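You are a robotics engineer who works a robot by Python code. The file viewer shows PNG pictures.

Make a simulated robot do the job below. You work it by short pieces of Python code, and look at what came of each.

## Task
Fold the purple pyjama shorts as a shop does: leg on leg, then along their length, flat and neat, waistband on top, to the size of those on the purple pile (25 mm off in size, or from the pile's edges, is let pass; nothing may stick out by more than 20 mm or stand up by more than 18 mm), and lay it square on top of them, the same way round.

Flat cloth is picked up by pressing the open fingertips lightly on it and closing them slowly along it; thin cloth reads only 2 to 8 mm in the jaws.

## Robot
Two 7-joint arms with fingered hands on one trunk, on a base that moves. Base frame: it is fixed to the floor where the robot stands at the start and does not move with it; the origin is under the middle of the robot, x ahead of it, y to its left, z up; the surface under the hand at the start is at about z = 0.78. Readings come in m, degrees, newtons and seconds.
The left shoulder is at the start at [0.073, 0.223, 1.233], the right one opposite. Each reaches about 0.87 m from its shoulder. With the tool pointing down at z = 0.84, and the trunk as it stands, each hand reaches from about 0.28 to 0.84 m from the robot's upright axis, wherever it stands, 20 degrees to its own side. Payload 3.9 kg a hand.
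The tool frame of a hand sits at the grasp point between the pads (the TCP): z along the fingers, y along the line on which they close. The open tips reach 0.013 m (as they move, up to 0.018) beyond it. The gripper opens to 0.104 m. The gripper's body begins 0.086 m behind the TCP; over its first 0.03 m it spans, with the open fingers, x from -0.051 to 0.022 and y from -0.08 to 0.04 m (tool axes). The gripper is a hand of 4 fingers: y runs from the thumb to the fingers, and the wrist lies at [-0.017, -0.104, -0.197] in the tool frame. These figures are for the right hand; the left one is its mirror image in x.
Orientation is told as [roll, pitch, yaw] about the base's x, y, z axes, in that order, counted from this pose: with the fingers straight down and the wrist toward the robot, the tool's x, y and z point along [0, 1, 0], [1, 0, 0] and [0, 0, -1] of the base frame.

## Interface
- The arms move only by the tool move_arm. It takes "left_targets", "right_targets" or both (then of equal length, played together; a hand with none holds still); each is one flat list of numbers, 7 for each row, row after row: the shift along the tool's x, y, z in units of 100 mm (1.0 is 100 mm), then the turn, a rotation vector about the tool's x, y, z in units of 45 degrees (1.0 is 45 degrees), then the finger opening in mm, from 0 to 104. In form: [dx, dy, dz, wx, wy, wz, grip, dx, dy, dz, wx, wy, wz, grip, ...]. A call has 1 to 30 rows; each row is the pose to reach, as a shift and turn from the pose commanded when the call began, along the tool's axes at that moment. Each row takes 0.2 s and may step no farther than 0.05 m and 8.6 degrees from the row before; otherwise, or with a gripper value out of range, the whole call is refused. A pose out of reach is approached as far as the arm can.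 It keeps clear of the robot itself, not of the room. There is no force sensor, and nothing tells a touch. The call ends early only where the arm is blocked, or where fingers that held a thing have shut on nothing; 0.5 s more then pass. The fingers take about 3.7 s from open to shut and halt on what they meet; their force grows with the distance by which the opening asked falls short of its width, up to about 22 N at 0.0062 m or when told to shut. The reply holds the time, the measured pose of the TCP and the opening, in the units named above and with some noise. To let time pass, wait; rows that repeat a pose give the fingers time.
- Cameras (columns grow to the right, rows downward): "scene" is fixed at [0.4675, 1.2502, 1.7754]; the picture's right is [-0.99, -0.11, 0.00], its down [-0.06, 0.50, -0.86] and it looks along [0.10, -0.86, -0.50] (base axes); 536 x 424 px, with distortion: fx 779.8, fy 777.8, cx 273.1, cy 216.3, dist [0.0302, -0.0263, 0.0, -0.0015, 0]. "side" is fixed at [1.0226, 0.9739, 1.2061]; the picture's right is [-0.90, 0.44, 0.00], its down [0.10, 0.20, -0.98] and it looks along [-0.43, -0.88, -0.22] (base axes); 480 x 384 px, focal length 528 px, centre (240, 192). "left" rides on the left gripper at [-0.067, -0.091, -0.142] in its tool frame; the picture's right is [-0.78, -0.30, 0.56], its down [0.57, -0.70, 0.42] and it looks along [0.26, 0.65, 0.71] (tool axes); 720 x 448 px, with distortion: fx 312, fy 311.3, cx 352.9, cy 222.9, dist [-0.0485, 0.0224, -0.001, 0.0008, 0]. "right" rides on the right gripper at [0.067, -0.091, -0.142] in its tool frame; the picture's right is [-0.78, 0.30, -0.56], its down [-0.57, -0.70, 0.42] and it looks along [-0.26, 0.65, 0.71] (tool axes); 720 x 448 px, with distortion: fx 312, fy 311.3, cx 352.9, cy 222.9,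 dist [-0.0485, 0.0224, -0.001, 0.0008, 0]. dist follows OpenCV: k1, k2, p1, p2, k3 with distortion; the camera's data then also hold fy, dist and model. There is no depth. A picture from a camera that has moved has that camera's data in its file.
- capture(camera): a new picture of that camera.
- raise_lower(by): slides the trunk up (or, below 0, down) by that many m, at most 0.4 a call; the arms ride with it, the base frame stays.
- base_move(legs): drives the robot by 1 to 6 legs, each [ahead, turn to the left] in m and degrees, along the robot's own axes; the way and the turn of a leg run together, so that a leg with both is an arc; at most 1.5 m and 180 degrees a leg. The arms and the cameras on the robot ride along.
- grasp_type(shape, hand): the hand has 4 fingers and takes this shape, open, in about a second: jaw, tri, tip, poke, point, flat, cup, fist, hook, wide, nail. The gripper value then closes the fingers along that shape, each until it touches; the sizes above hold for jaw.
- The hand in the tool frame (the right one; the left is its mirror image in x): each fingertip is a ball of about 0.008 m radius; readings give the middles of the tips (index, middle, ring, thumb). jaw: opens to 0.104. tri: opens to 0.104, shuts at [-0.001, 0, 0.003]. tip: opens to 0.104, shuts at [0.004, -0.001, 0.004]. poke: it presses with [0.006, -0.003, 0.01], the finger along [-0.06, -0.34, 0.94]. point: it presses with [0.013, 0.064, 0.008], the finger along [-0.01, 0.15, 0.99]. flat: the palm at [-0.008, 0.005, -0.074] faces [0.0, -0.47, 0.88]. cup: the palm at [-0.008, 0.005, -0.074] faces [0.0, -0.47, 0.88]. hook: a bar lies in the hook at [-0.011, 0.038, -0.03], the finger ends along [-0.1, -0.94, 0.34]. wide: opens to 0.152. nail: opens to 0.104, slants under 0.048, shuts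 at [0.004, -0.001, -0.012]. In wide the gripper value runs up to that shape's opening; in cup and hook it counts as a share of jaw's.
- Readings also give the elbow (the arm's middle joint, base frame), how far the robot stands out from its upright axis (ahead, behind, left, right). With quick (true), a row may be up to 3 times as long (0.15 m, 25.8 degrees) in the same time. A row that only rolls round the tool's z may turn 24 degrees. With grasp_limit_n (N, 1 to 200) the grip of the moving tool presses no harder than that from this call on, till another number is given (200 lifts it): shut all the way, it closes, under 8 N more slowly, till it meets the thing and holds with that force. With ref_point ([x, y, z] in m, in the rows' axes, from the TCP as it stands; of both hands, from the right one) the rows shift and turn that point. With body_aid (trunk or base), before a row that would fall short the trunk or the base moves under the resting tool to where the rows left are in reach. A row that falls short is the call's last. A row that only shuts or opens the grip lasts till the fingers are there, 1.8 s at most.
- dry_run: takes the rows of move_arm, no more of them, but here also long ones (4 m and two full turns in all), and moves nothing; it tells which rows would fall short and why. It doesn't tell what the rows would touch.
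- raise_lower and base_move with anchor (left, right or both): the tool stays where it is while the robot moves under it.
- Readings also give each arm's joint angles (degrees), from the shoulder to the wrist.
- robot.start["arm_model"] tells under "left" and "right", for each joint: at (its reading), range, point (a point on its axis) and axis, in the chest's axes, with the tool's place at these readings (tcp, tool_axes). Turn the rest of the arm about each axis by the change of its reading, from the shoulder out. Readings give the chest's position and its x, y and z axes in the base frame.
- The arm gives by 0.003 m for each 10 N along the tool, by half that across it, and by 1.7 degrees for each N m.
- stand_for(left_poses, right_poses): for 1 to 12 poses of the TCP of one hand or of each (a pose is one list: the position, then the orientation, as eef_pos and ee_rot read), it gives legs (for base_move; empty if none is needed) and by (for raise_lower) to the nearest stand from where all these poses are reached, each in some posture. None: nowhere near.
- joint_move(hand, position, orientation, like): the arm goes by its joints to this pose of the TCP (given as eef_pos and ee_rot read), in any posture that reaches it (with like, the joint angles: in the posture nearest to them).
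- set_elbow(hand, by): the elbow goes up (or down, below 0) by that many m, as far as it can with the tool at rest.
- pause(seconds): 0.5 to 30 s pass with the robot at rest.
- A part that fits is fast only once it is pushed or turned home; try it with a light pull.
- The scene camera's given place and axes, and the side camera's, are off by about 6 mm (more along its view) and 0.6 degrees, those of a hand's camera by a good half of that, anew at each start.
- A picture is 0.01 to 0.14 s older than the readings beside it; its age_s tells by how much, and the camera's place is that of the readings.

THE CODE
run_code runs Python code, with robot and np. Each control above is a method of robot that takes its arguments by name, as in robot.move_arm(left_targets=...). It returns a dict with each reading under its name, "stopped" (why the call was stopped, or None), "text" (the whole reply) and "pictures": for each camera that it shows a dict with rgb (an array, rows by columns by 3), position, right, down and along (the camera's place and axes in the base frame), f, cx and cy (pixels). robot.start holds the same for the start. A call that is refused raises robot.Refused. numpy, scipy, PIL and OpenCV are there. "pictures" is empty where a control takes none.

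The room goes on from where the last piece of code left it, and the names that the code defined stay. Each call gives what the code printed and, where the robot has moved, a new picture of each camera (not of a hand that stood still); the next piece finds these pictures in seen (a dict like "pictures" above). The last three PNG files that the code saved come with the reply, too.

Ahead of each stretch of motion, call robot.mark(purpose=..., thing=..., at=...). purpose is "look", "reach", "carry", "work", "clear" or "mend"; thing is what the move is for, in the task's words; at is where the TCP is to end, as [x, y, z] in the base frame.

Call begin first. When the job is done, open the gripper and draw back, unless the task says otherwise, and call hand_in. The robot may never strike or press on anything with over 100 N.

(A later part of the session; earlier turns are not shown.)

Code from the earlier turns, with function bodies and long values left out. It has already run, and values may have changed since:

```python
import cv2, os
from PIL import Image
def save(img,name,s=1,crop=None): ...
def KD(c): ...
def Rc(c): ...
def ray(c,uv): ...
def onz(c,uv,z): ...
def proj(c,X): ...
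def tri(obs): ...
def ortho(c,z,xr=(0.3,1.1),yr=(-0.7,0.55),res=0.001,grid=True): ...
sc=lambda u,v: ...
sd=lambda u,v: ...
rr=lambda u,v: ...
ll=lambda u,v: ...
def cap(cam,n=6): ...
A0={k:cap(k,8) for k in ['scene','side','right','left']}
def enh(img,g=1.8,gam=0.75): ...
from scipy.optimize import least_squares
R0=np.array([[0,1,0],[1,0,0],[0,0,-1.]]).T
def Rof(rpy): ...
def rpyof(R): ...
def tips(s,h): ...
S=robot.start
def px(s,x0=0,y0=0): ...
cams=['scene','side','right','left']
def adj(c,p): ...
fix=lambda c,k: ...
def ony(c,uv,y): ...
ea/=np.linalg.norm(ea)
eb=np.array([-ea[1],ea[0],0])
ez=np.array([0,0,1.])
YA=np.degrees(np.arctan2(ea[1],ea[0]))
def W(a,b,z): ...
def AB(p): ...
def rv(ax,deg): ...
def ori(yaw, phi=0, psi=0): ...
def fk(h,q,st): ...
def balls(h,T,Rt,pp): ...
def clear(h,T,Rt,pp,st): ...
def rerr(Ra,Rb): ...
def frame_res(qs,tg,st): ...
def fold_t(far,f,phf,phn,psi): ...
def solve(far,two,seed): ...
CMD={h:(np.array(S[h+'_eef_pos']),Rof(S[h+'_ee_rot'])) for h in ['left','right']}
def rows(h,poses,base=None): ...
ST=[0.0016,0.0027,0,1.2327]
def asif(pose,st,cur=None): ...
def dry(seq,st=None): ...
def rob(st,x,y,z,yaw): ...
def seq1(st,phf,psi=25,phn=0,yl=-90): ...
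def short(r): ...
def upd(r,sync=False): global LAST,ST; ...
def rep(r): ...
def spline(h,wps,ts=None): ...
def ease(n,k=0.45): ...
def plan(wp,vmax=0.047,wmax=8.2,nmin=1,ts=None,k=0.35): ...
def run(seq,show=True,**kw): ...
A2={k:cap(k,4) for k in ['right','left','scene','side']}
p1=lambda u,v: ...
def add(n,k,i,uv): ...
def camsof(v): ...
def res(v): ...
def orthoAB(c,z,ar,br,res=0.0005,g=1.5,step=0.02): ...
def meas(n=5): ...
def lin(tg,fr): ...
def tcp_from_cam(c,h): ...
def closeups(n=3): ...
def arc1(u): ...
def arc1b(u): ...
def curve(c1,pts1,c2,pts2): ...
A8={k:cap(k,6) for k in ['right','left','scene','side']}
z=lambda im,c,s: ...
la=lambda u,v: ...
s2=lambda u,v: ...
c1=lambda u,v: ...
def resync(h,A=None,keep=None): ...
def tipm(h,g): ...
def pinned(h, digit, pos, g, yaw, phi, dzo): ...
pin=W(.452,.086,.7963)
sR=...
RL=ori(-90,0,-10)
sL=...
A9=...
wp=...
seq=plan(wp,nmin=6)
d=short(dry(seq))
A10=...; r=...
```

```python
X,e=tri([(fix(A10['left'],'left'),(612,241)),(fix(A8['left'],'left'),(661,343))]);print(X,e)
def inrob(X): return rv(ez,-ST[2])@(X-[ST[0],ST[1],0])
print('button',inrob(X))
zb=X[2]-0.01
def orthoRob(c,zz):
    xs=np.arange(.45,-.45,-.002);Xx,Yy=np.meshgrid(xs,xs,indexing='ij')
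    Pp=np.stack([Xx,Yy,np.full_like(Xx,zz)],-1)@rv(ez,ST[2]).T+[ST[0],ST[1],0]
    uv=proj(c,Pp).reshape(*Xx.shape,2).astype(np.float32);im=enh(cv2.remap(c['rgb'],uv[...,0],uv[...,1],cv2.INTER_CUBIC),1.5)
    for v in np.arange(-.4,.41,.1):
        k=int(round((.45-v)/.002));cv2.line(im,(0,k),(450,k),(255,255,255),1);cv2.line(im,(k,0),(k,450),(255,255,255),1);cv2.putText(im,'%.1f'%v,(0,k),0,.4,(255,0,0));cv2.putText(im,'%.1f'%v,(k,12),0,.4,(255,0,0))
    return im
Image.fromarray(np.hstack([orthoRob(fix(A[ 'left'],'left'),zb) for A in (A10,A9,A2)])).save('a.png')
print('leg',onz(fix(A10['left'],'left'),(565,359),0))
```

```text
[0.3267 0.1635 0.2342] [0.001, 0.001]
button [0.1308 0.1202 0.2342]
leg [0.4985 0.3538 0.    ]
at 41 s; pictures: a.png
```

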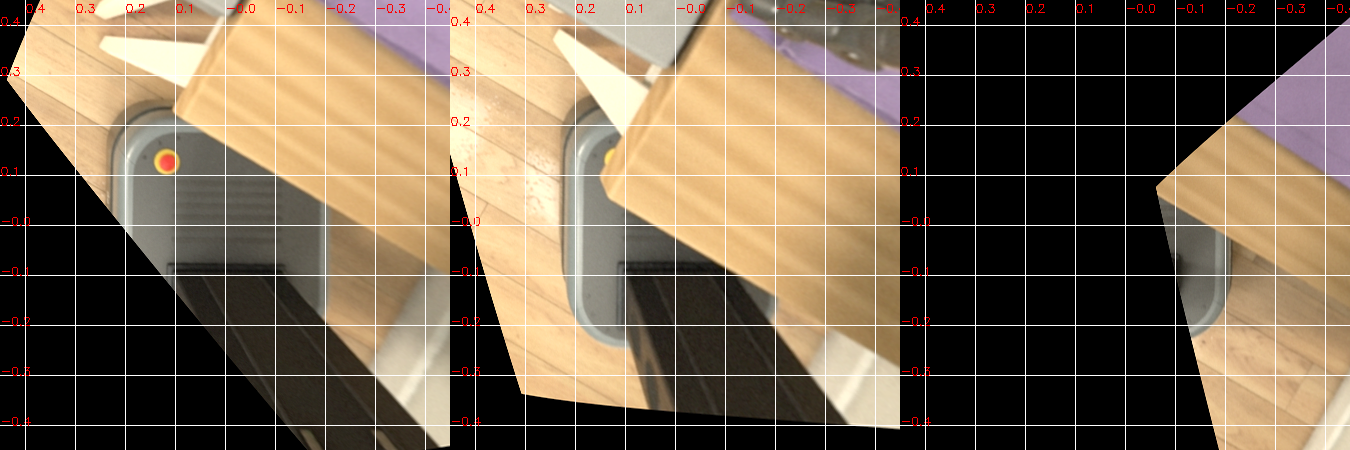

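```python
def ori2(yaw,tilt,roll=0):
    # yaw from the shorts' axis; tilt: fingers lean toward +a
    return rv(eb,-tilt)@rv(ea,roll)@rv(ez,yaw+YA)@R0
def seq2(st,drag,yw=6,tl=-40):
    s={}
    for h,b,sg in(('right',.062,1),('left',.265,-1)):
        p0,Rr,_=asif((CMD[h][0],CMD[h][1],0),ST,st)
        ah=.41-drag;af=.205-drag
        s[h]=[(W(.02,b,.86),ori2(sg*yw,0),50),(W(.02,b,.795),ori2(sg*yw,5),50),(W(.02,b,.795),ori2(sg*yw,15),0),(W(.04-drag*.2,b,.88),ori2(sg*yw,10),0),(W(.12-drag,b,.96),ori2(sg*yw,0),0),(W(af+.1,b,.93),ori2(sg*yw,-20),0),(W(ah-.04,b,.82),ori2(sg*yw,tl),0),(W(ah+.03,b,.85),ori2(sg*yw,tl*.6),40),(W(af+.1,b,.89),ori2(sg*yw,0),60),(W(af+.02,b-.035,.81),ori2(sg*yw,25),60),(W(af+.08,b-.035,1.0),ori2(sg*yw,10),0)]
    return s
def brief(r):
    s=short(r)
    return 'ok' if s[0][0]=='every' else ' | '.join(k[0]+' '+v.split('; another')[0].split('; no clear')[0].split('; with body')[0] for k,v in s)
for st,drag in [([.256,0,5,1.1],0),([.256,0,5,1.16],0),([.256,0,5,1.1],.06),([.256,0,5,1.16],.06),([.2,-.012,3,1.1],.08),([.2,-.012,3,1.16],.08),([.2,-.012,10,1.16],.1),([.256,0,12,1.16],.06)]:
    print(st,drag,brief(dry(seq2(st,drag),st)))
```

```text
[0.256, 0, 5, 1.1] 0 l row 1, 2, 3, 4, 5, 6, 7, 8, 9 (row 1: joint 4, 5 at its end (1 is at the shoulder); short by 0.037 m and 25.0 degrees | r row 1, 2, 3, 4 (row 1: the arm would meet the robot's body; short by 0.007 m and 1.0 degrees
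[0.256, 0, 5, 1.16] 0 l row 1, 2, 3, 4, 5, 6, 7, 8, 9, 10, 11 (row 1: joint 4, 5 at its end (1 is at the shoulder); short by 0.035 m and 20.0 degrees | r row 2, 3, 4 (row 2: the arm would meet the robot's body; short by 0.053 m and 5.0 degrees
[0.256, 0, 5, 1.1] 0.06 l row 1, 2, 3, 4, 5, 6, 7, 8, 9 (row 1: joint 4, 5 at its end (1 is at the shoulder); short by 0.037 m and 25.0 degrees | r row 1, 2, 3, 4 (row 1: the arm would meet the robot's body; short by 0.007 m and 1.0 degrees
[0.256, 0, 5, 1.16] 0.06 l row 1, 2, 3, 4, 5, 6, 7, 8, 9, 10, 11 (row 1: joint 4, 5 at its end (1 is at the shoulder); short by 0.035 m and 20.0 degrees | r row 2, 3, 4, 5 (row 2: the arm would meet the robot's body; short by 0.053 m and 5.0 degrees
[0.2, -0.012, 3, 1.1] 0.08 l row 1, 2, 3, 4, 5, 6, 7, 8, 9, 10, 11 (row 1: joint 2, 4 at its end (1 is at the shoulder); short by 0.015 m and 14.0 degrees
[0.2, -0.012, 3, 1.16] 0.08 l row 6, 7, 8, 9, 10 (row 6: joint 1, 2, 7 at its end (1 is at the shoulder); short by 0.027 m and 3.0 degrees
[0.2, -0.012, 10, 1.16] 0.1 l row 6, 7, 8, 9, 10, 11 (row 6: joint 2, 7 at its end (1 is at the shoulder); short by 0.069 m and 7.0 degrees
[0.256, 0, 12, 1.16] 0.06 l row 1, 6, 7, 8, 9, 10, 11 (row 1: joint 1, 4 at its end (1 is at the shoulder); short by 0.018 m and 12.0 degrees | r row 2, 3, 4, 5 (row 2: the arm would meet the robot's body; short by 0.02 m and 2.0 degrees
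at 41 s; pictures: scene, side
```

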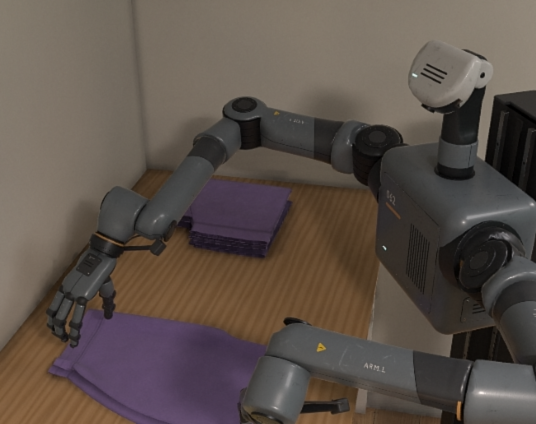

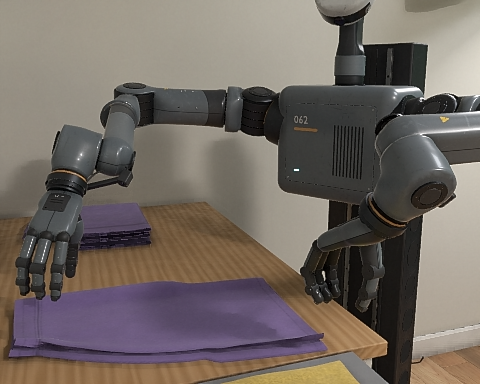

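```python
def ik2(tg,st,q0,w=0.004):
    def res(v):
        q=v.reshape(2,7);r,_=frame_res(q,tg,st)
        return np.r_[r,(q-q0).ravel()*w,np.maximum(q[:,5]+35,0)*.05]
    o=least_squares(res,np.array(q0,float).ravel(),max_nfev=40)
    q=o.x.reshape(2,7);r,D=frame_res(q,tg,st);return q,r@r,D
def chain(seq,st,q0=None,verb=True):
    q=np.array([[30,60,-14,128,60,-85,40],[32,74,-14,128,62,-87,50]]) if q0 is None else q0;out=[]
    for i in range(len(seq['left'])):
        s_=st[i] if np.ndim(st)==2 else st
        q,c,D=ik2({h:seq[h][i][:2] for h in seq},s_,q);out.append(round(c,1))
        if verb: print(i,q.round().astype(int).tolist(),'%.2f %.3f'%(c,D))
    return out
for st,drag in [([.2,-.012,3,1.16],.08),([.17,0,0,1.13],.11)]:
    print(st);chain(seq2(st,drag),st)
for st,drag in [([.17,0,0,1.16],.11),([.17,0,5,1.1],.11),([.15,0,0,1.1],.13),([.18,-.01,0,1.2],.12)]:
    for yw in (6,15): print(st,drag,yw,brief(dry(seq2(st,drag,yw),st)))
```

```text
[0.2, -0.012, 3, 1.16]
0 [[-59, 97, 20, 142, 32, -31, 56], [67, 22, -91, 127, 30, -107, 121]] 1.62 0.039
1 [[-36, 75, -11, 137, 17, -33, 44], [65, 18, -103, 120, 20, -103, 126]] 0.01 0.039
2 [[-41, 51, -6, 137, 18, -31, 20], [75, 12, -112, 118, 22, -107, 138]] 0.03 0.039
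3 [[-60, 87, 18, 144, 16, -26, 58], [85, 19, -101, 130, 36, -107, 135]] 2.63 0.039
4 [[-59, 91, 46, 147, 66, -46, 37], [85, 29, -82, 133, 52, -105, 124]] 4.93 0.040
5 [[-66, 152, 53, 91, 119, -44, 18], [79, 33, -73, 97, 67, -84, 85]] 10.14 0.039
6 [[-95, 185, 69, 34, 125, -66, -1], [77, 9, -71, 41, 82, -80, 51]] 214.46 0.039
7 [[-93, 184, 71, 33, 122, -53, -1], [80, 10, -74, 40, 74, -71, 53]] 212.70 0.038
8 [[-64, 145, 35, 108, 58, -12, 70], [68, 31, -77, 105, 35, -87, 94]] 3.14 0.039
9 [[-74, 150, 19, 111, -46, -46, 166], [60, 28, -102, 112, -4, -99, 116]] 16.30 0.039
10 [[-58, 127, 47, 124, 54, -28, 66], [83, 44, -80, 124, 41, -93, 103]] 0.00 0.039
[0.17, 0, 0, 1.13]
0 [[-59, 95, 28, 143, 43, -36, 50], [66, 22, -84, 126, 30, -107, 112]] 2.28 0.039
1 [[-38, 89, -6, 137, 14, -30, 63], [64, 20, -96, 120, 19, -102, 117]] 0.05 0.039
2 [[-42, 67, -5, 137, 6, -27, 48], [68, 17, -104, 119, 13, -107, 123]] 0.04 0.039
3 [[-60, 83, 25, 147, 28, -32, 51], [82, 22, -94, 130, 34, -107, 126]] 4.93 0.039
4 [[-58, 85, 54, 150, 72, -53, 34], [87, 27, -77, 133, 55, -107, 120]] 7.78 0.040
5 [[-62, 146, 52, 95, 118, -48, 20], [81, 30, -70, 95, 69, -88, 82]] 2.92 0.039
6 [[-91, 180, 66, 39, 129, -68, 0], [80, 5, -68, 38, 81, -83, 49]] 147.72 0.038
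7 [[-90, 179, 68, 37, 127, -55, 0], [84, 5, -72, 34, 74, -73, 49]] 146.51 0.037
8 [[-59, 138, 36, 113, 68, -19, 59], [69, 28, -73, 105, 36, -90, 90]] 0.03 0.039
9 [[-65, 144, 13, 118, -45, -45, 164], [61, 28, -99, 115, -3, -100, 112]] 3.41 0.039
10 [[-48, 121, 43, 128, 62, -33, 60], [74, 36, -67, 121, 36, -101, 91]] 0.03 0.039
[0.17, 0, 0, 1.16] 0.11 6 l row 6, 7, 8, 9, 10 (row 6: joint 1, 2, 7 at its end (1 is at the shoulder); short by 0.011 m and 1.0 degrees
[0.17, 0, 0, 1.16] 0.11 15 l row 6, 7, 8, 9, 10, 11 (row 6: joint 1, 2 at its end (1 is at the shoulder); short by 0.013 m and 1.0 degrees
[0.17, 0, 5, 1.1] 0.11 6 l row 6, 7, 8, 9 (row 6: joint 2, 7 at its end (1 is at the shoulder); short by 0.042 m and 4.0 degrees
[0.17, 0, 5, 1.1] 0.11 15 l row 6, 7, 8, 9 (row 6: joint 1, 2 at its end (1 is at the shoulder); short by 0.027 m and 3.0 degrees
[0.15, 0, 0, 1.1] 0.13 6 l row 7, 8, 9 (row 7: joint 1, 2, 7 at its end (1 is at the shoulder); short by 0.125 m and 21.0 degrees
[0.15, 0, 0, 1.1] 0.13 15 l row 7, 8, 9 (row 7: joint 1, 2 at its end (1 is at the shoulder); short by 0.126 m and 20.0 degrees
[0.18, -0.01, 0, 1.2] 0.12 6 l row 6, 7, 8, 9, 10, 11 (row 6: joint 1, 2, 7 at its end (1 is at the shoulder); short by 0.01 m and 1.0 degrees
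[0.18, -0.01, 0, 1.2] 0.12 15 l row 6 (row 6: joint 7 at its end (1 is at the shoulder); short by 0.118 m and 14.0 degrees
at 41 s; pictures: scene, side
```

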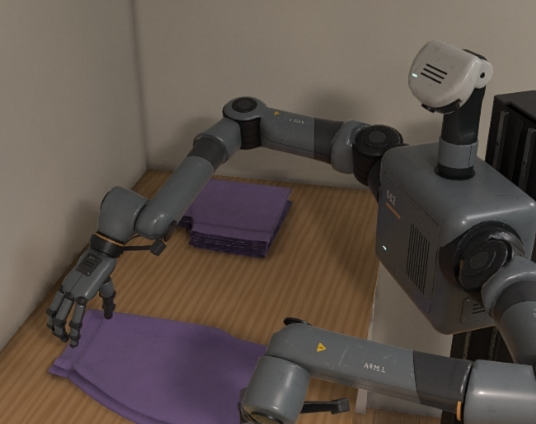

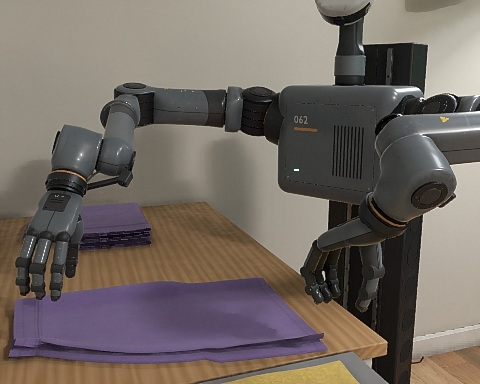

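```python
def dryS(seq,sts):
    return robot.dry_run(**{h+'_targets':rows(h,[asif(p,st) for p,st in zip(seq[h],sts)]) for h in seq})
def seq2(x0,x1,hz,yw=6,tl=-38,th=0):
    s={};s0=[x0,0,th,hz];s1=[x0+(x1-x0)*np.cos(np.radians(th)),(x1-x0)*np.sin(np.radians(th)),th,hz]
    for h,b,sg in(('right',.062,1),('left',.265,-1)):
        s[h]=[(W(.02,b,.86),ori2(sg*yw,0),50),(W(.02,b,.795),ori2(sg*yw,5),50),(W(.02,b,.795),ori2(sg*yw,15),0),(W(.04,b,.86),ori2(sg*yw,10),0),(W(.085,b-.015,.90),ori2(sg*yw,0),0),
        (W(.32,b,.87),ori2(sg*yw,-22),0),(W(.355,b,.82),ori2(sg*yw,tl),0),(W(.41,b,.85),ori2(sg*yw,tl*.5),40),(W(.3,b,.89),ori2(sg*yw,0),60)]
    return s,[s0]*5+[s1]*4
for a in [(.11,.33,1.1),(.11,.33,1.15),(.08,.33,1.1),(.13,.33,1.15),(.11,.33,1.1,12)]:
    s,sts=seq2(*a);print(a,brief(dryS(s,sts)))
s,sts=seq2(.11,.33,1.13);chain(s,sts)
```

```text
(0.11, 0.33, 1.1) ok
(0.11, 0.33, 1.15) ok
(0.08, 0.33, 1.1) ok
(0.13, 0.33, 1.15) ok
(0.11, 0.33, 1.1, 12) ok
0 [[-11, 58, 0, 136, 45, -69, 23], [50, 17, -71, 116, 16, -107, 90]] 0.00 0.039
1 [[-18, 52, -6, 131, 33, -56, 20], [47, 18, -81, 110, 6, -99, 95]] 0.00 0.039
2 [[-25, 46, -5, 132, 25, -44, 17], [48, 18, -87, 109, -4, -101, 99]] 0.00 0.039
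3 [[-15, 53, -1, 136, 36, -59, 21], [52, 18, -76, 114, 6, -104, 92]] 0.00 0.039
4 [[8, 56, -8, 128, 48, -77, 25], [54, 20, -62, 112, 22, -104, 82]] 0.00 0.039
5 [[28, 50, -20, 109, 57, -96, 24], [52, 18, -51, 100, 41, -104, 73]] 0.00 0.039
6 [[43, 41, -30, 81, 59, -101, 18], [56, 12, -47, 75, 52, -99, 61]] 0.00 0.039
7 [[41, 42, -27, 88, 52, -88, 18], [58, 15, -51, 80, 40, -92, 63]] 0.00 0.039
8 [[8, 46, -7, 128, 40, -83, 21], [49, 21, -61, 114, 18, -104, 80]] 0.00 0.039
at 41 s; pictures: scene, side
```

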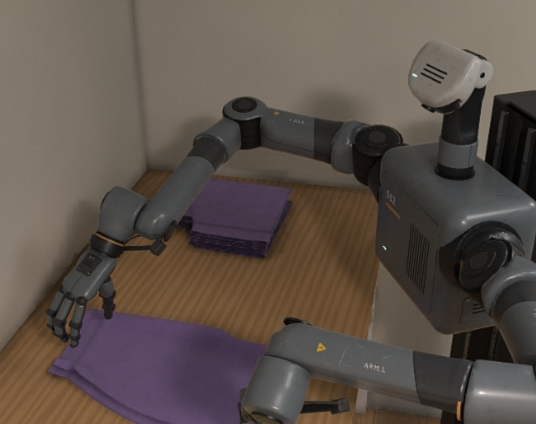

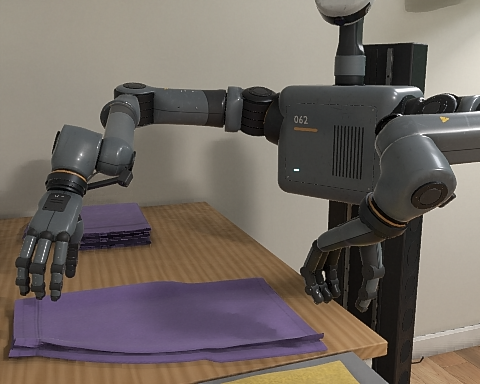

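```python
s,sts=seq2(.11,.26,1.1);print(brief(dryS(s,sts)))
robot.mark(purpose='reach',thing='hems of the purple pyjama shorts',at=W(.02,.062,.85).tolist())
r=robot.base_move(legs=[[0,-24.2],[-0.145,0]]);upd(r,True);rep(r)
B0={k:cap(k,4) for k in cams}
for h in CMD: resync(h,B0)
wp={'right':[(W(.12,-.02,.875),ori2(18,0),65),(W(.022,.064,.845),ori2(6,3),50)],'left':[(W(.015,.23,.875),ori2(-40,0),45),(W(.018,.262,.845),ori2(-6,3),50)]}
seq=plan(wp,nmin=8);d=dry(seq);print(brief(d),len(seq['left']))
if brief(d)=='ok':
    r=run(seq)
    B1={k:cap(k,5) for k in cams}
    ims=[orthoAB(fix(B1[k],k),.786,(-.06,.2),(-.04,.36),.0007,step=.02) for k in ['left','right']]
    Image.fromarray(np.hstack(ims)).save('a.png')
    ims=[orthoAB(fix(B1[k],k),.788,(-.06,.54),(-.08,.36),.001,step=.05) for k in ['scene','left','right']]
    Image.fromarray(np.hstack(ims)).save('b.png')
```

```text
ok
t 43.3 stopped None ST [0.111 0.    0.011 1.1  ] [0.76, 0.24, 0.57, 0.49]
left [0.5549 0.2243 0.884 ] ab [0.0077 0.183  0.884 ] err mm [0. 0. 0.] deg [0. 0. 0.] gap 0.036 elb [0.2808, 0.4969, 1.133] [45.7, 90.7, -44.2, 121.5, 126.4, -66.5, -61.5]
right [ 0.7911 -0.152   0.8871] ab [ 0.2921 -0.1584  0.8871] err mm [0. 0. 0.] deg [0. 0. 0.] gap 0.0828 elb [0.4111, -0.4161, 1.134] [77.7, 64.9, -81.0, 98.5, 75.8, -41.1, 18.1]
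ok 14
t 46.6 stopped None ST [0.109 0.    0.006 1.099] [0.54, 0.24, 0.57, 0.32]
left [0.5743 0.3007 0.8467] ab [0.0168 0.2613 0.8467] err mm [-1.3 -0.6  1.7] deg [ 0.   0.1 -0.2] gap 0.049 elb [0.1969, 0.495, 1.203] [28.1, 114.3, -57.8, 140.4, 37.4, -25.4, 66.4]
right [0.5503 0.1045 0.8464] ab [0.0192 0.0636 0.8464] err mm [-2.8  0.   1.4] deg [0.1 0.1 0.1] gap 0.0497 elb [0.4829, -0.255, 1.0668] [78.4, 27.1, -87.4, 121.2, 37.9, -96.4, 113.4]
{"left joints allow a turn about the tool's z of": [10.0, -60.0], "right joints allow a turn about the tool's z of": [60.0, -90.0]}
at 47 s; pictures: scene, right, left, side, a.png, b.png
```

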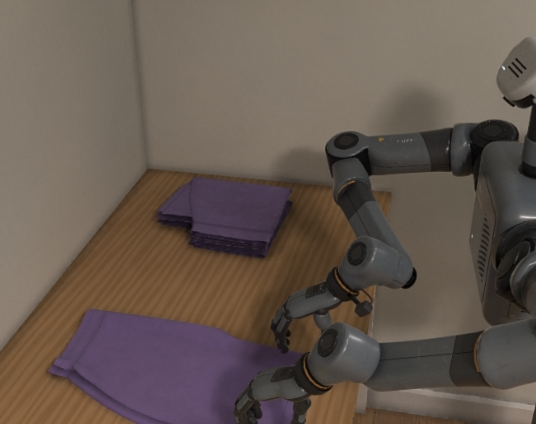

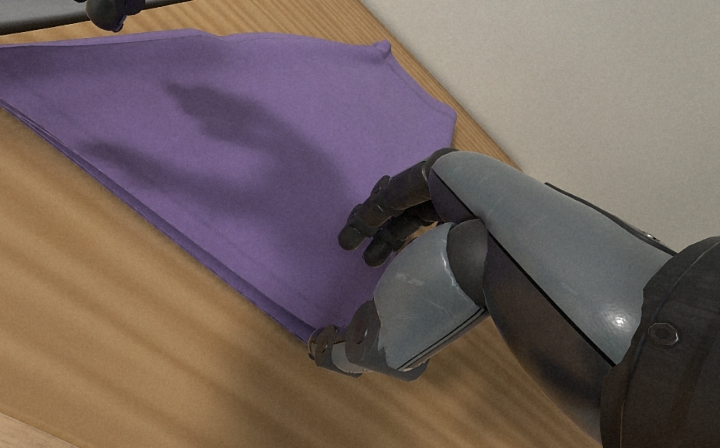

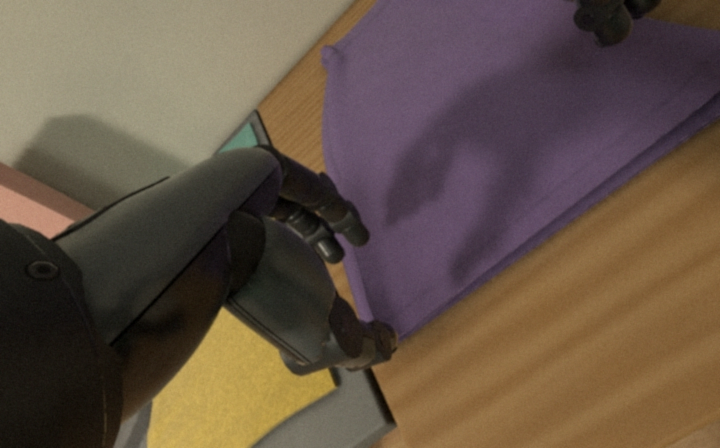

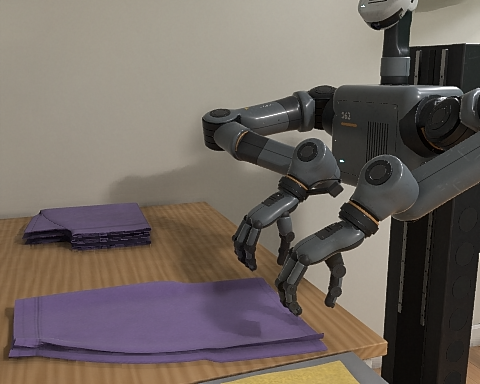

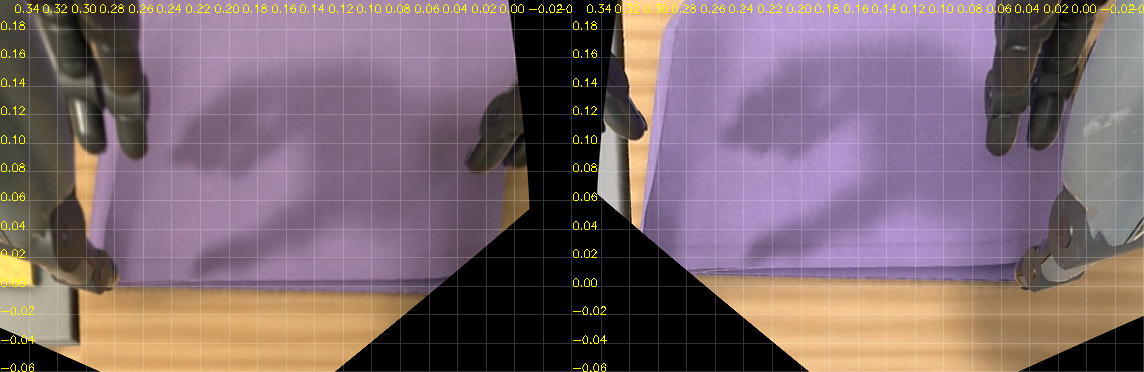

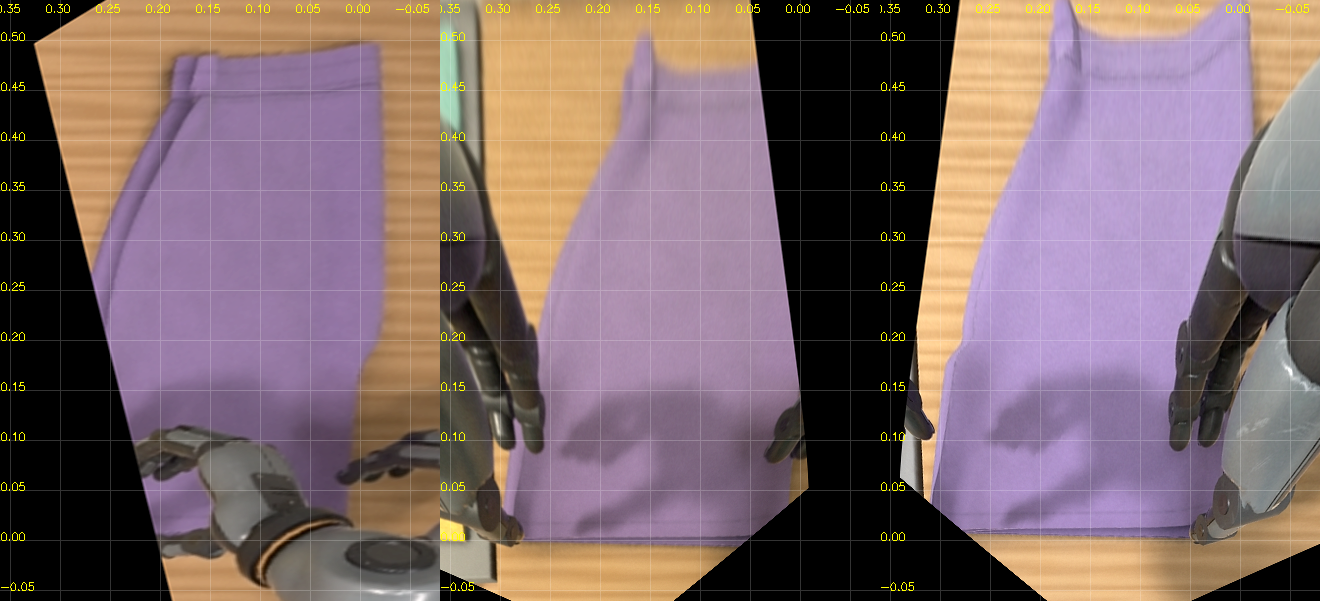

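```python
for h in CMD: resync(h,B1)
s,sts=seq2(.11,.26,1.1);print(brief(dryS(s,sts)))
def pin2(h,thumb,g,yaw,dzo,tmax=18):
    T=tipm(h,g);best=None
    for tl in np.arange(-10,tmax,.1):
        R=ori2(yaw,tl);e=abs((R@((T[1]+T[2])/2-T[0]))[2]-dzo)
        if best is None or e<best[0]: best=(e,R,tl)
    return (thumb-best[1]@T[0],best[1],g)
tR=pin2('right',W(-.008,.064,.7878),50,6,.004);tL=pin2('left',W(-.015,.255,.7868),50,-6,.004)
seq=lin({'left':tL,'right':tR},[.25,.55,.78,.92,1]);d=dry(seq);print(brief(d))
if brief(d)=='ok':
    robot.mark(purpose='reach',thing='hems of the purple pyjama shorts',at=tR[0].tolist())
    r=run(seq);print([AB(x) for x in tips(r,'right')],[AB(x) for x in tips(r,'left')])
    def closeups(n=3):
        A={k:cap(k,n) for k in cams}
        def au(im): return enh(im,0.85*255/np.percentile(im,99),.8)
        Image.fromarray(np.hstack([z(au(A['right']['rgb'][170:420,200:450]),(0,0,250,250),3),z(au(A['left']['rgb'][170:420,270:520]),(0,0,250,250),3)])).save('a.png');return A
    B2=closeups();save(enh(B2['side']['rgb'],1.4),'b.png',7,(200,250,370,370))
```

```text
ok
ok
t 48.2 stopped None ST [ 0.107 -0.     0.006  1.1  ] [0.54, 0.24, 0.58, 0.32]
left [0.5734 0.2908 0.7951] ab [0.0172 0.2513 0.7951] err mm [-0.3 -0.2  3.4] deg [-0.   0.1  0.3] gap 0.049 elb [0.214, 0.506, 1.1579] [22.5, 104.8, -61.6, 134.9, 14.8, -26.6, 79.7]
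right [0.556  0.1081 0.7983] ab [0.0243 0.068  0.7983] err mm [-0.1  0.5  5.6] deg [ 0.  -0.1  0.2] gap 0.05 elb [0.4799, -0.245, 1.049] [76.2, 24.2, -94.3, 116.1, 30.9, -92.6, 116.0]
{"left joints allow a turn about the tool's z of": [10.0, -50.0], "right joints allow a turn about the tool's z of": [60.0, -90.0]}
[array([0.0557, 0.081 , 0.7971]), array([0.0582, 0.0611, 0.7978]), array([0.0607, 0.04  , 0.8013]), array([-0.0092,  0.0642,  0.7928])] [array([0.0481, 0.2383, 0.7933]), array([0.0504, 0.2591, 0.7931]), array([0.053 , 0.2795, 0.7984]), array([-0.0153,  0.2552,  0.7889])]
at 48 s; pictures: scene, right, left, side, a.png, b.png
```

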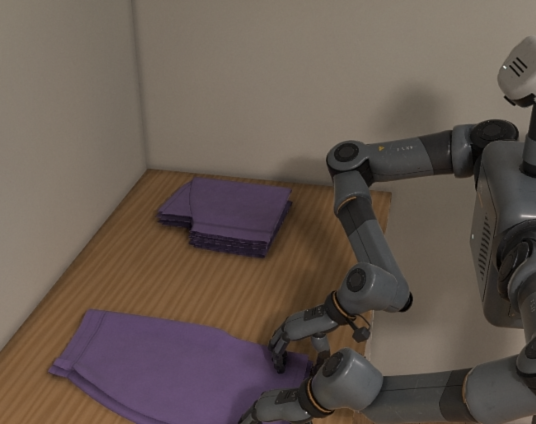

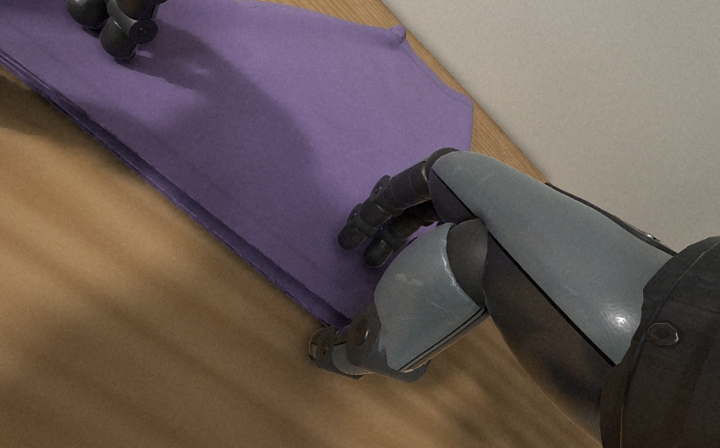

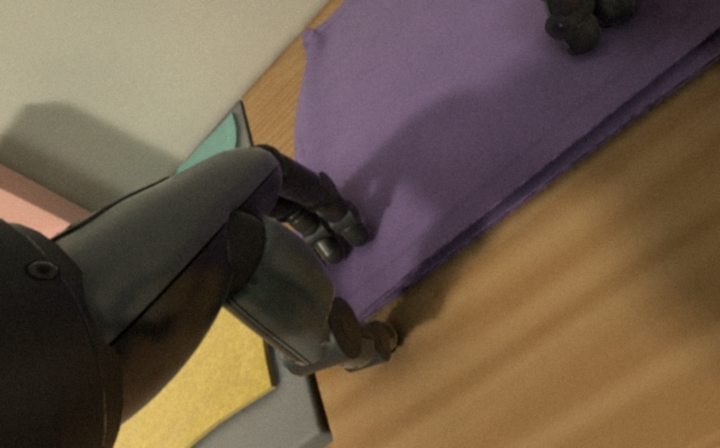

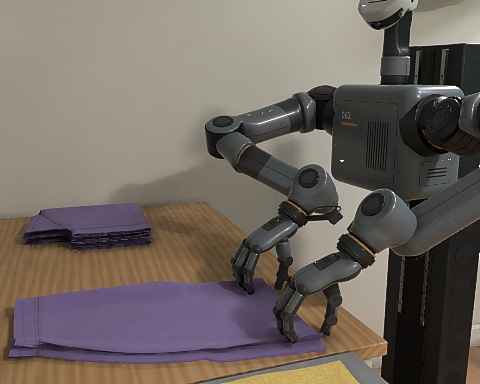

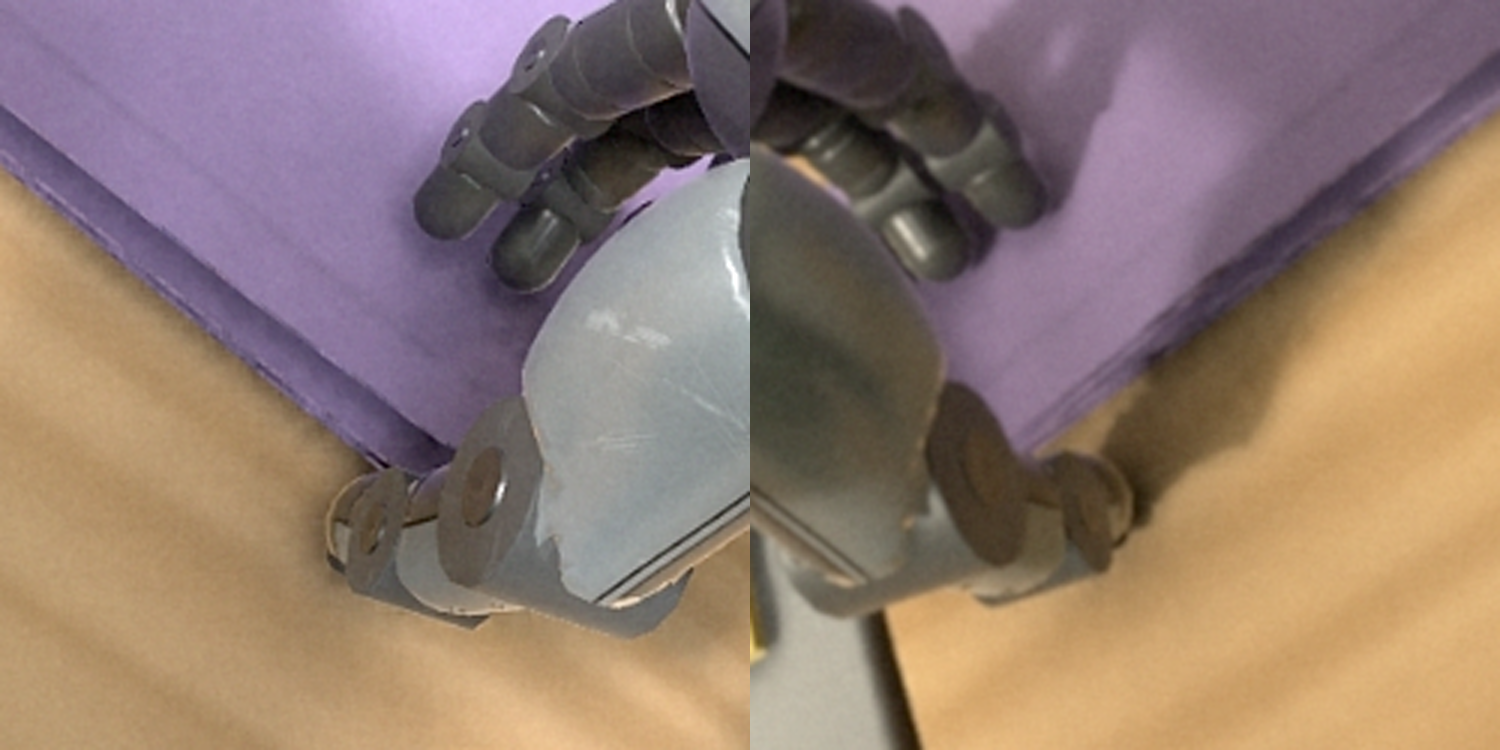

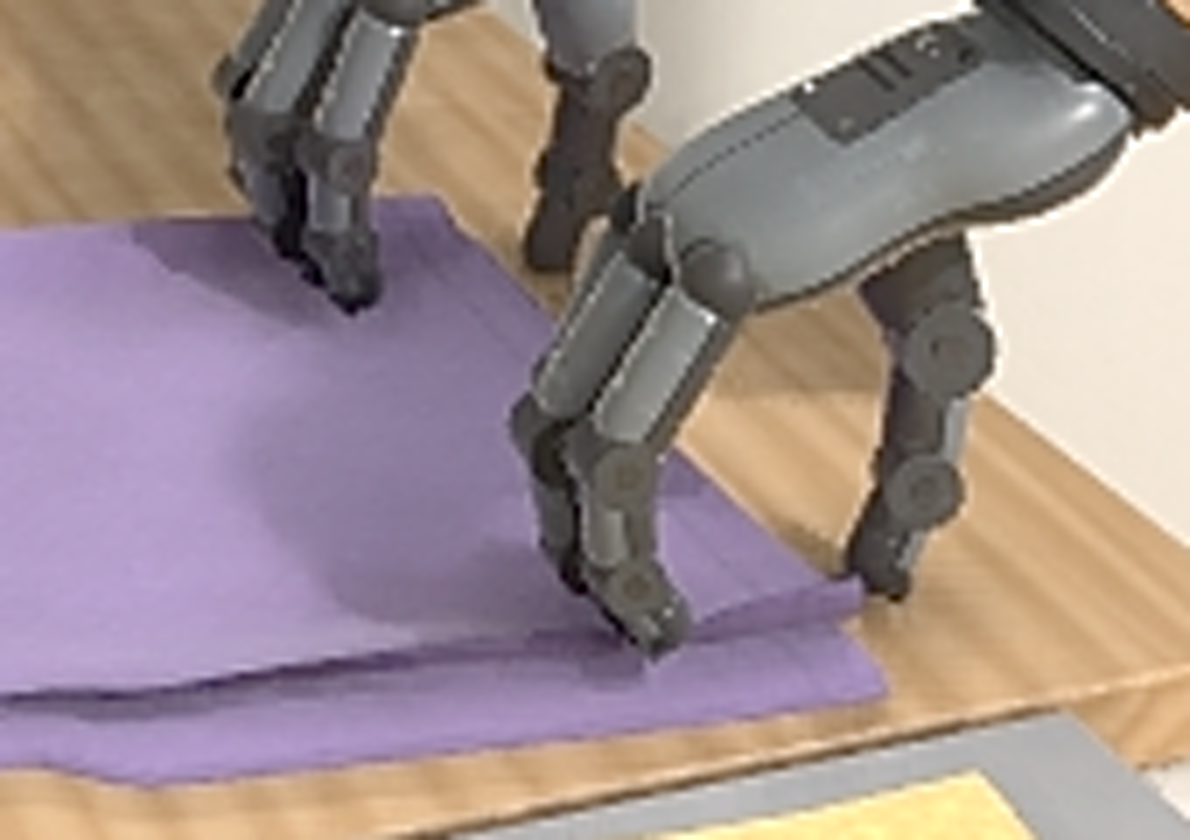

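```python
def closing(h,a0,b0,zt,yaw,g0,dzo,thumbshare=.5,n=9):
    out=[]
    for g in list(np.linspace(g0,12,n)[1:])+[6,0,0,0]:
        ge=max(g,8);d=(g0-ge)/1000*thumbshare
        dirv=ori2(yaw,0)[:,1]
        p,R,_=pin2(h,W(a0,b0,zt)+dirv*d,ge,yaw,dzo,14)
        out.append((p,R,g))
    return out
seq={'right':closing('right',-.008,.064,.7906,6,50,.0035),'left':closing('left',-.015,.255,.7876,-6,50,.0035)}
print(brief(dry(seq)))
robot.mark(purpose='reach',thing='hems of the purple pyjama shorts',at=seq['right'][-1][0].tolist())
r=run(seq,grasp_limit_n=14);print(r['left_fingertips'],r['right_fingertips'])
B3=closeups();save(enh(B3['side']['rgb'],1.4),'b.png',7,(200,250,370,370))
```

```text
ok
t 51.1 stopped None ST [ 0.108 -0.     0.     1.1  ] [0.52, 0.24, 0.58, 0.31]
left [0.5735 0.2899 0.7941] ab [0.0174 0.2505 0.7941] err mm [ 0.2 -1.1  2. ] deg [-0.2 -0.1 -0. ] gap 0.009 elb [0.206, 0.5071, 1.1579] [13.1, 105.5, -57.3, 131.2, -15.6, -22.7, 105.4]
right [0.5559 0.1074 0.7968] ab [0.0243 0.0673 0.7968] err mm [ 0.2 -0.2  1.7] deg [-0.2 -0.2  0.2] gap 0.0112 elb [0.48, -0.2341, 1.0461] [76.8, 21.9, -98.6, 116.1, 23.8, -96.8, 119.7]
{"left joints allow a turn about the tool's z of": [360.0, -50.0], "right joints allow a turn about the tool's z of": [60.0, -140.0]}
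[[-0.0078, 0.01, 0.0025], [0.0112, 0.0139, 0.0042], [0.0301, 0.0079, 0.0012], [-0.0007, -0.0044, 0.0001]] [[0.0083, 0.0116, 0.0035], [-0.0113, 0.011, 0.0042], [-0.03, 0.0083, 0.001], [0.0013, -0.006, 0.0]]
at 51 s; pictures: scene, right, left, side, a.png, b.png
```

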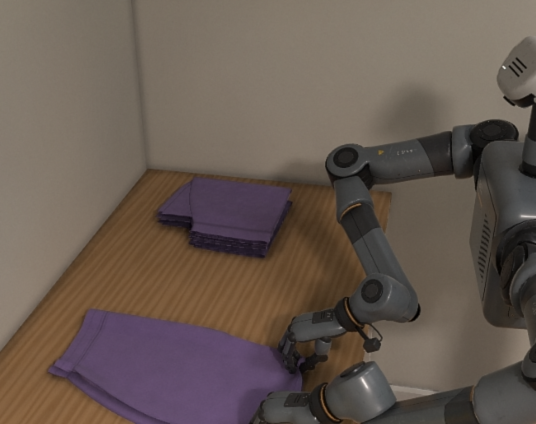

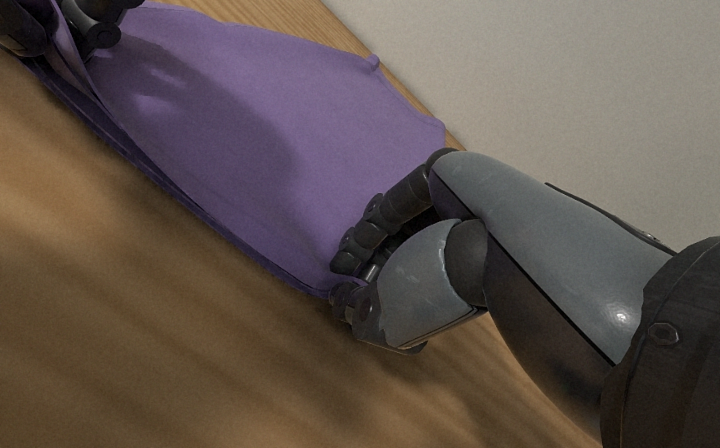

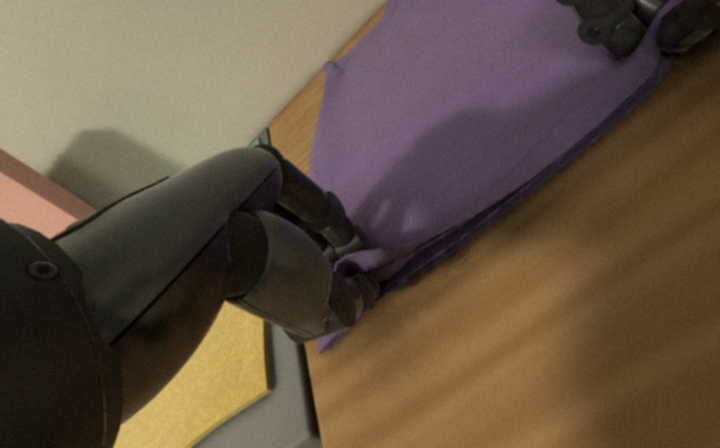

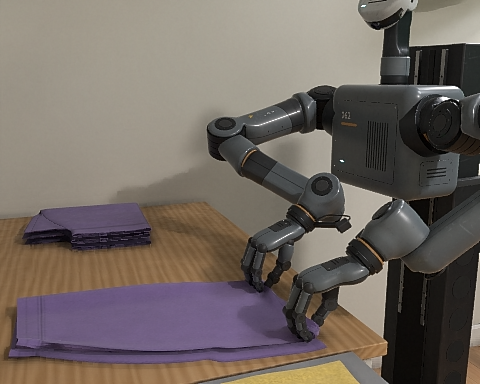

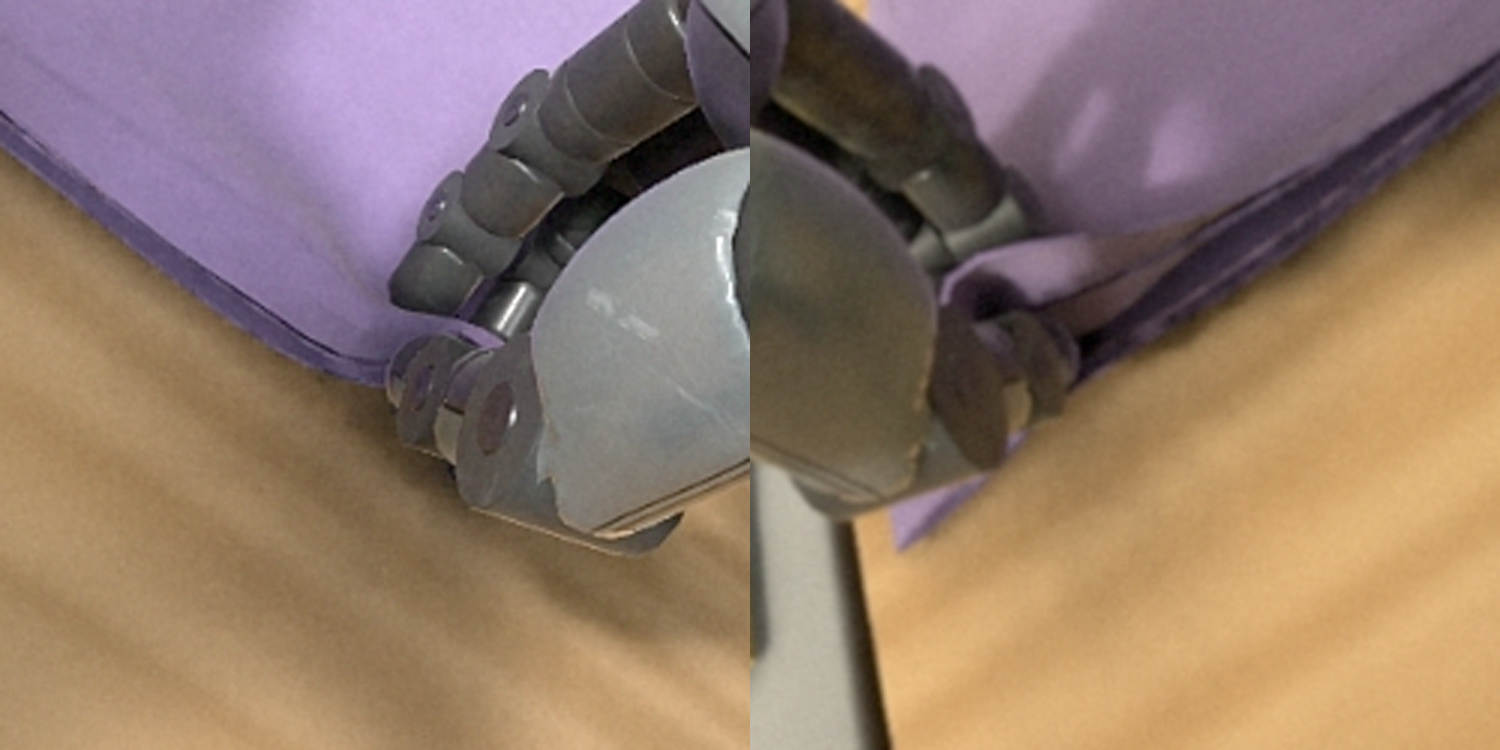

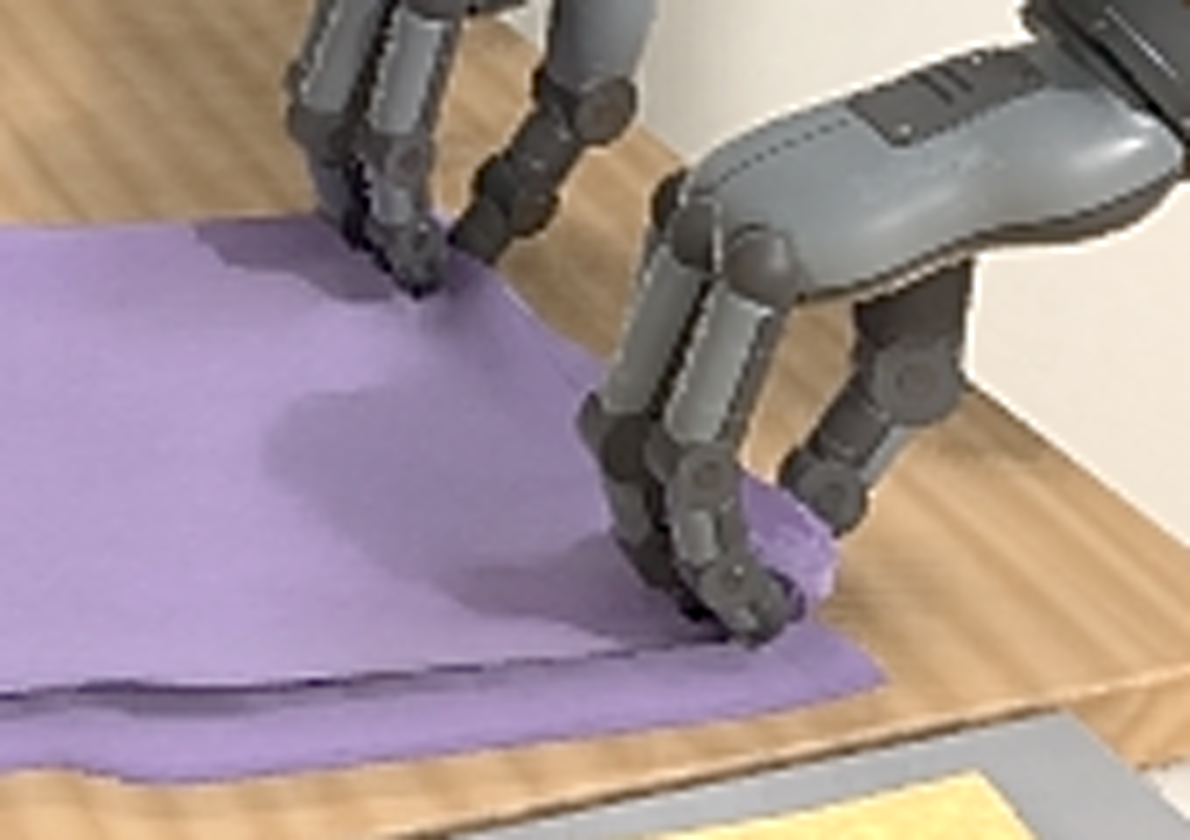

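```python
B3={k:cap(k,10) for k in cams}
def au(im,gam=.7): return enh(im,0.95*255/np.percentile(im,99),gam)
Image.fromarray(np.hstack([z(au(B3['right']['rgb'][0:170,0:170]),(0,0,170,170),4.5),z(au(B3['left']['rgb'][0:170,550:720]),(0,0,170,170),4.5)])).save('a.png')
Image.fromarray(np.hstack([z(au(B3['right']['rgb'][235:345,290:400]),(0,0,110,110),7),z(au(B3['left']['rgb'][225:335,310:420]),(0,0,110,110),7)])).save('b.png')
save(au(B3['scene']['rgb'][330:424,240:350]),'c.png',8)
```

```text
at 51 s; pictures: a.png, b.png, c.png
```

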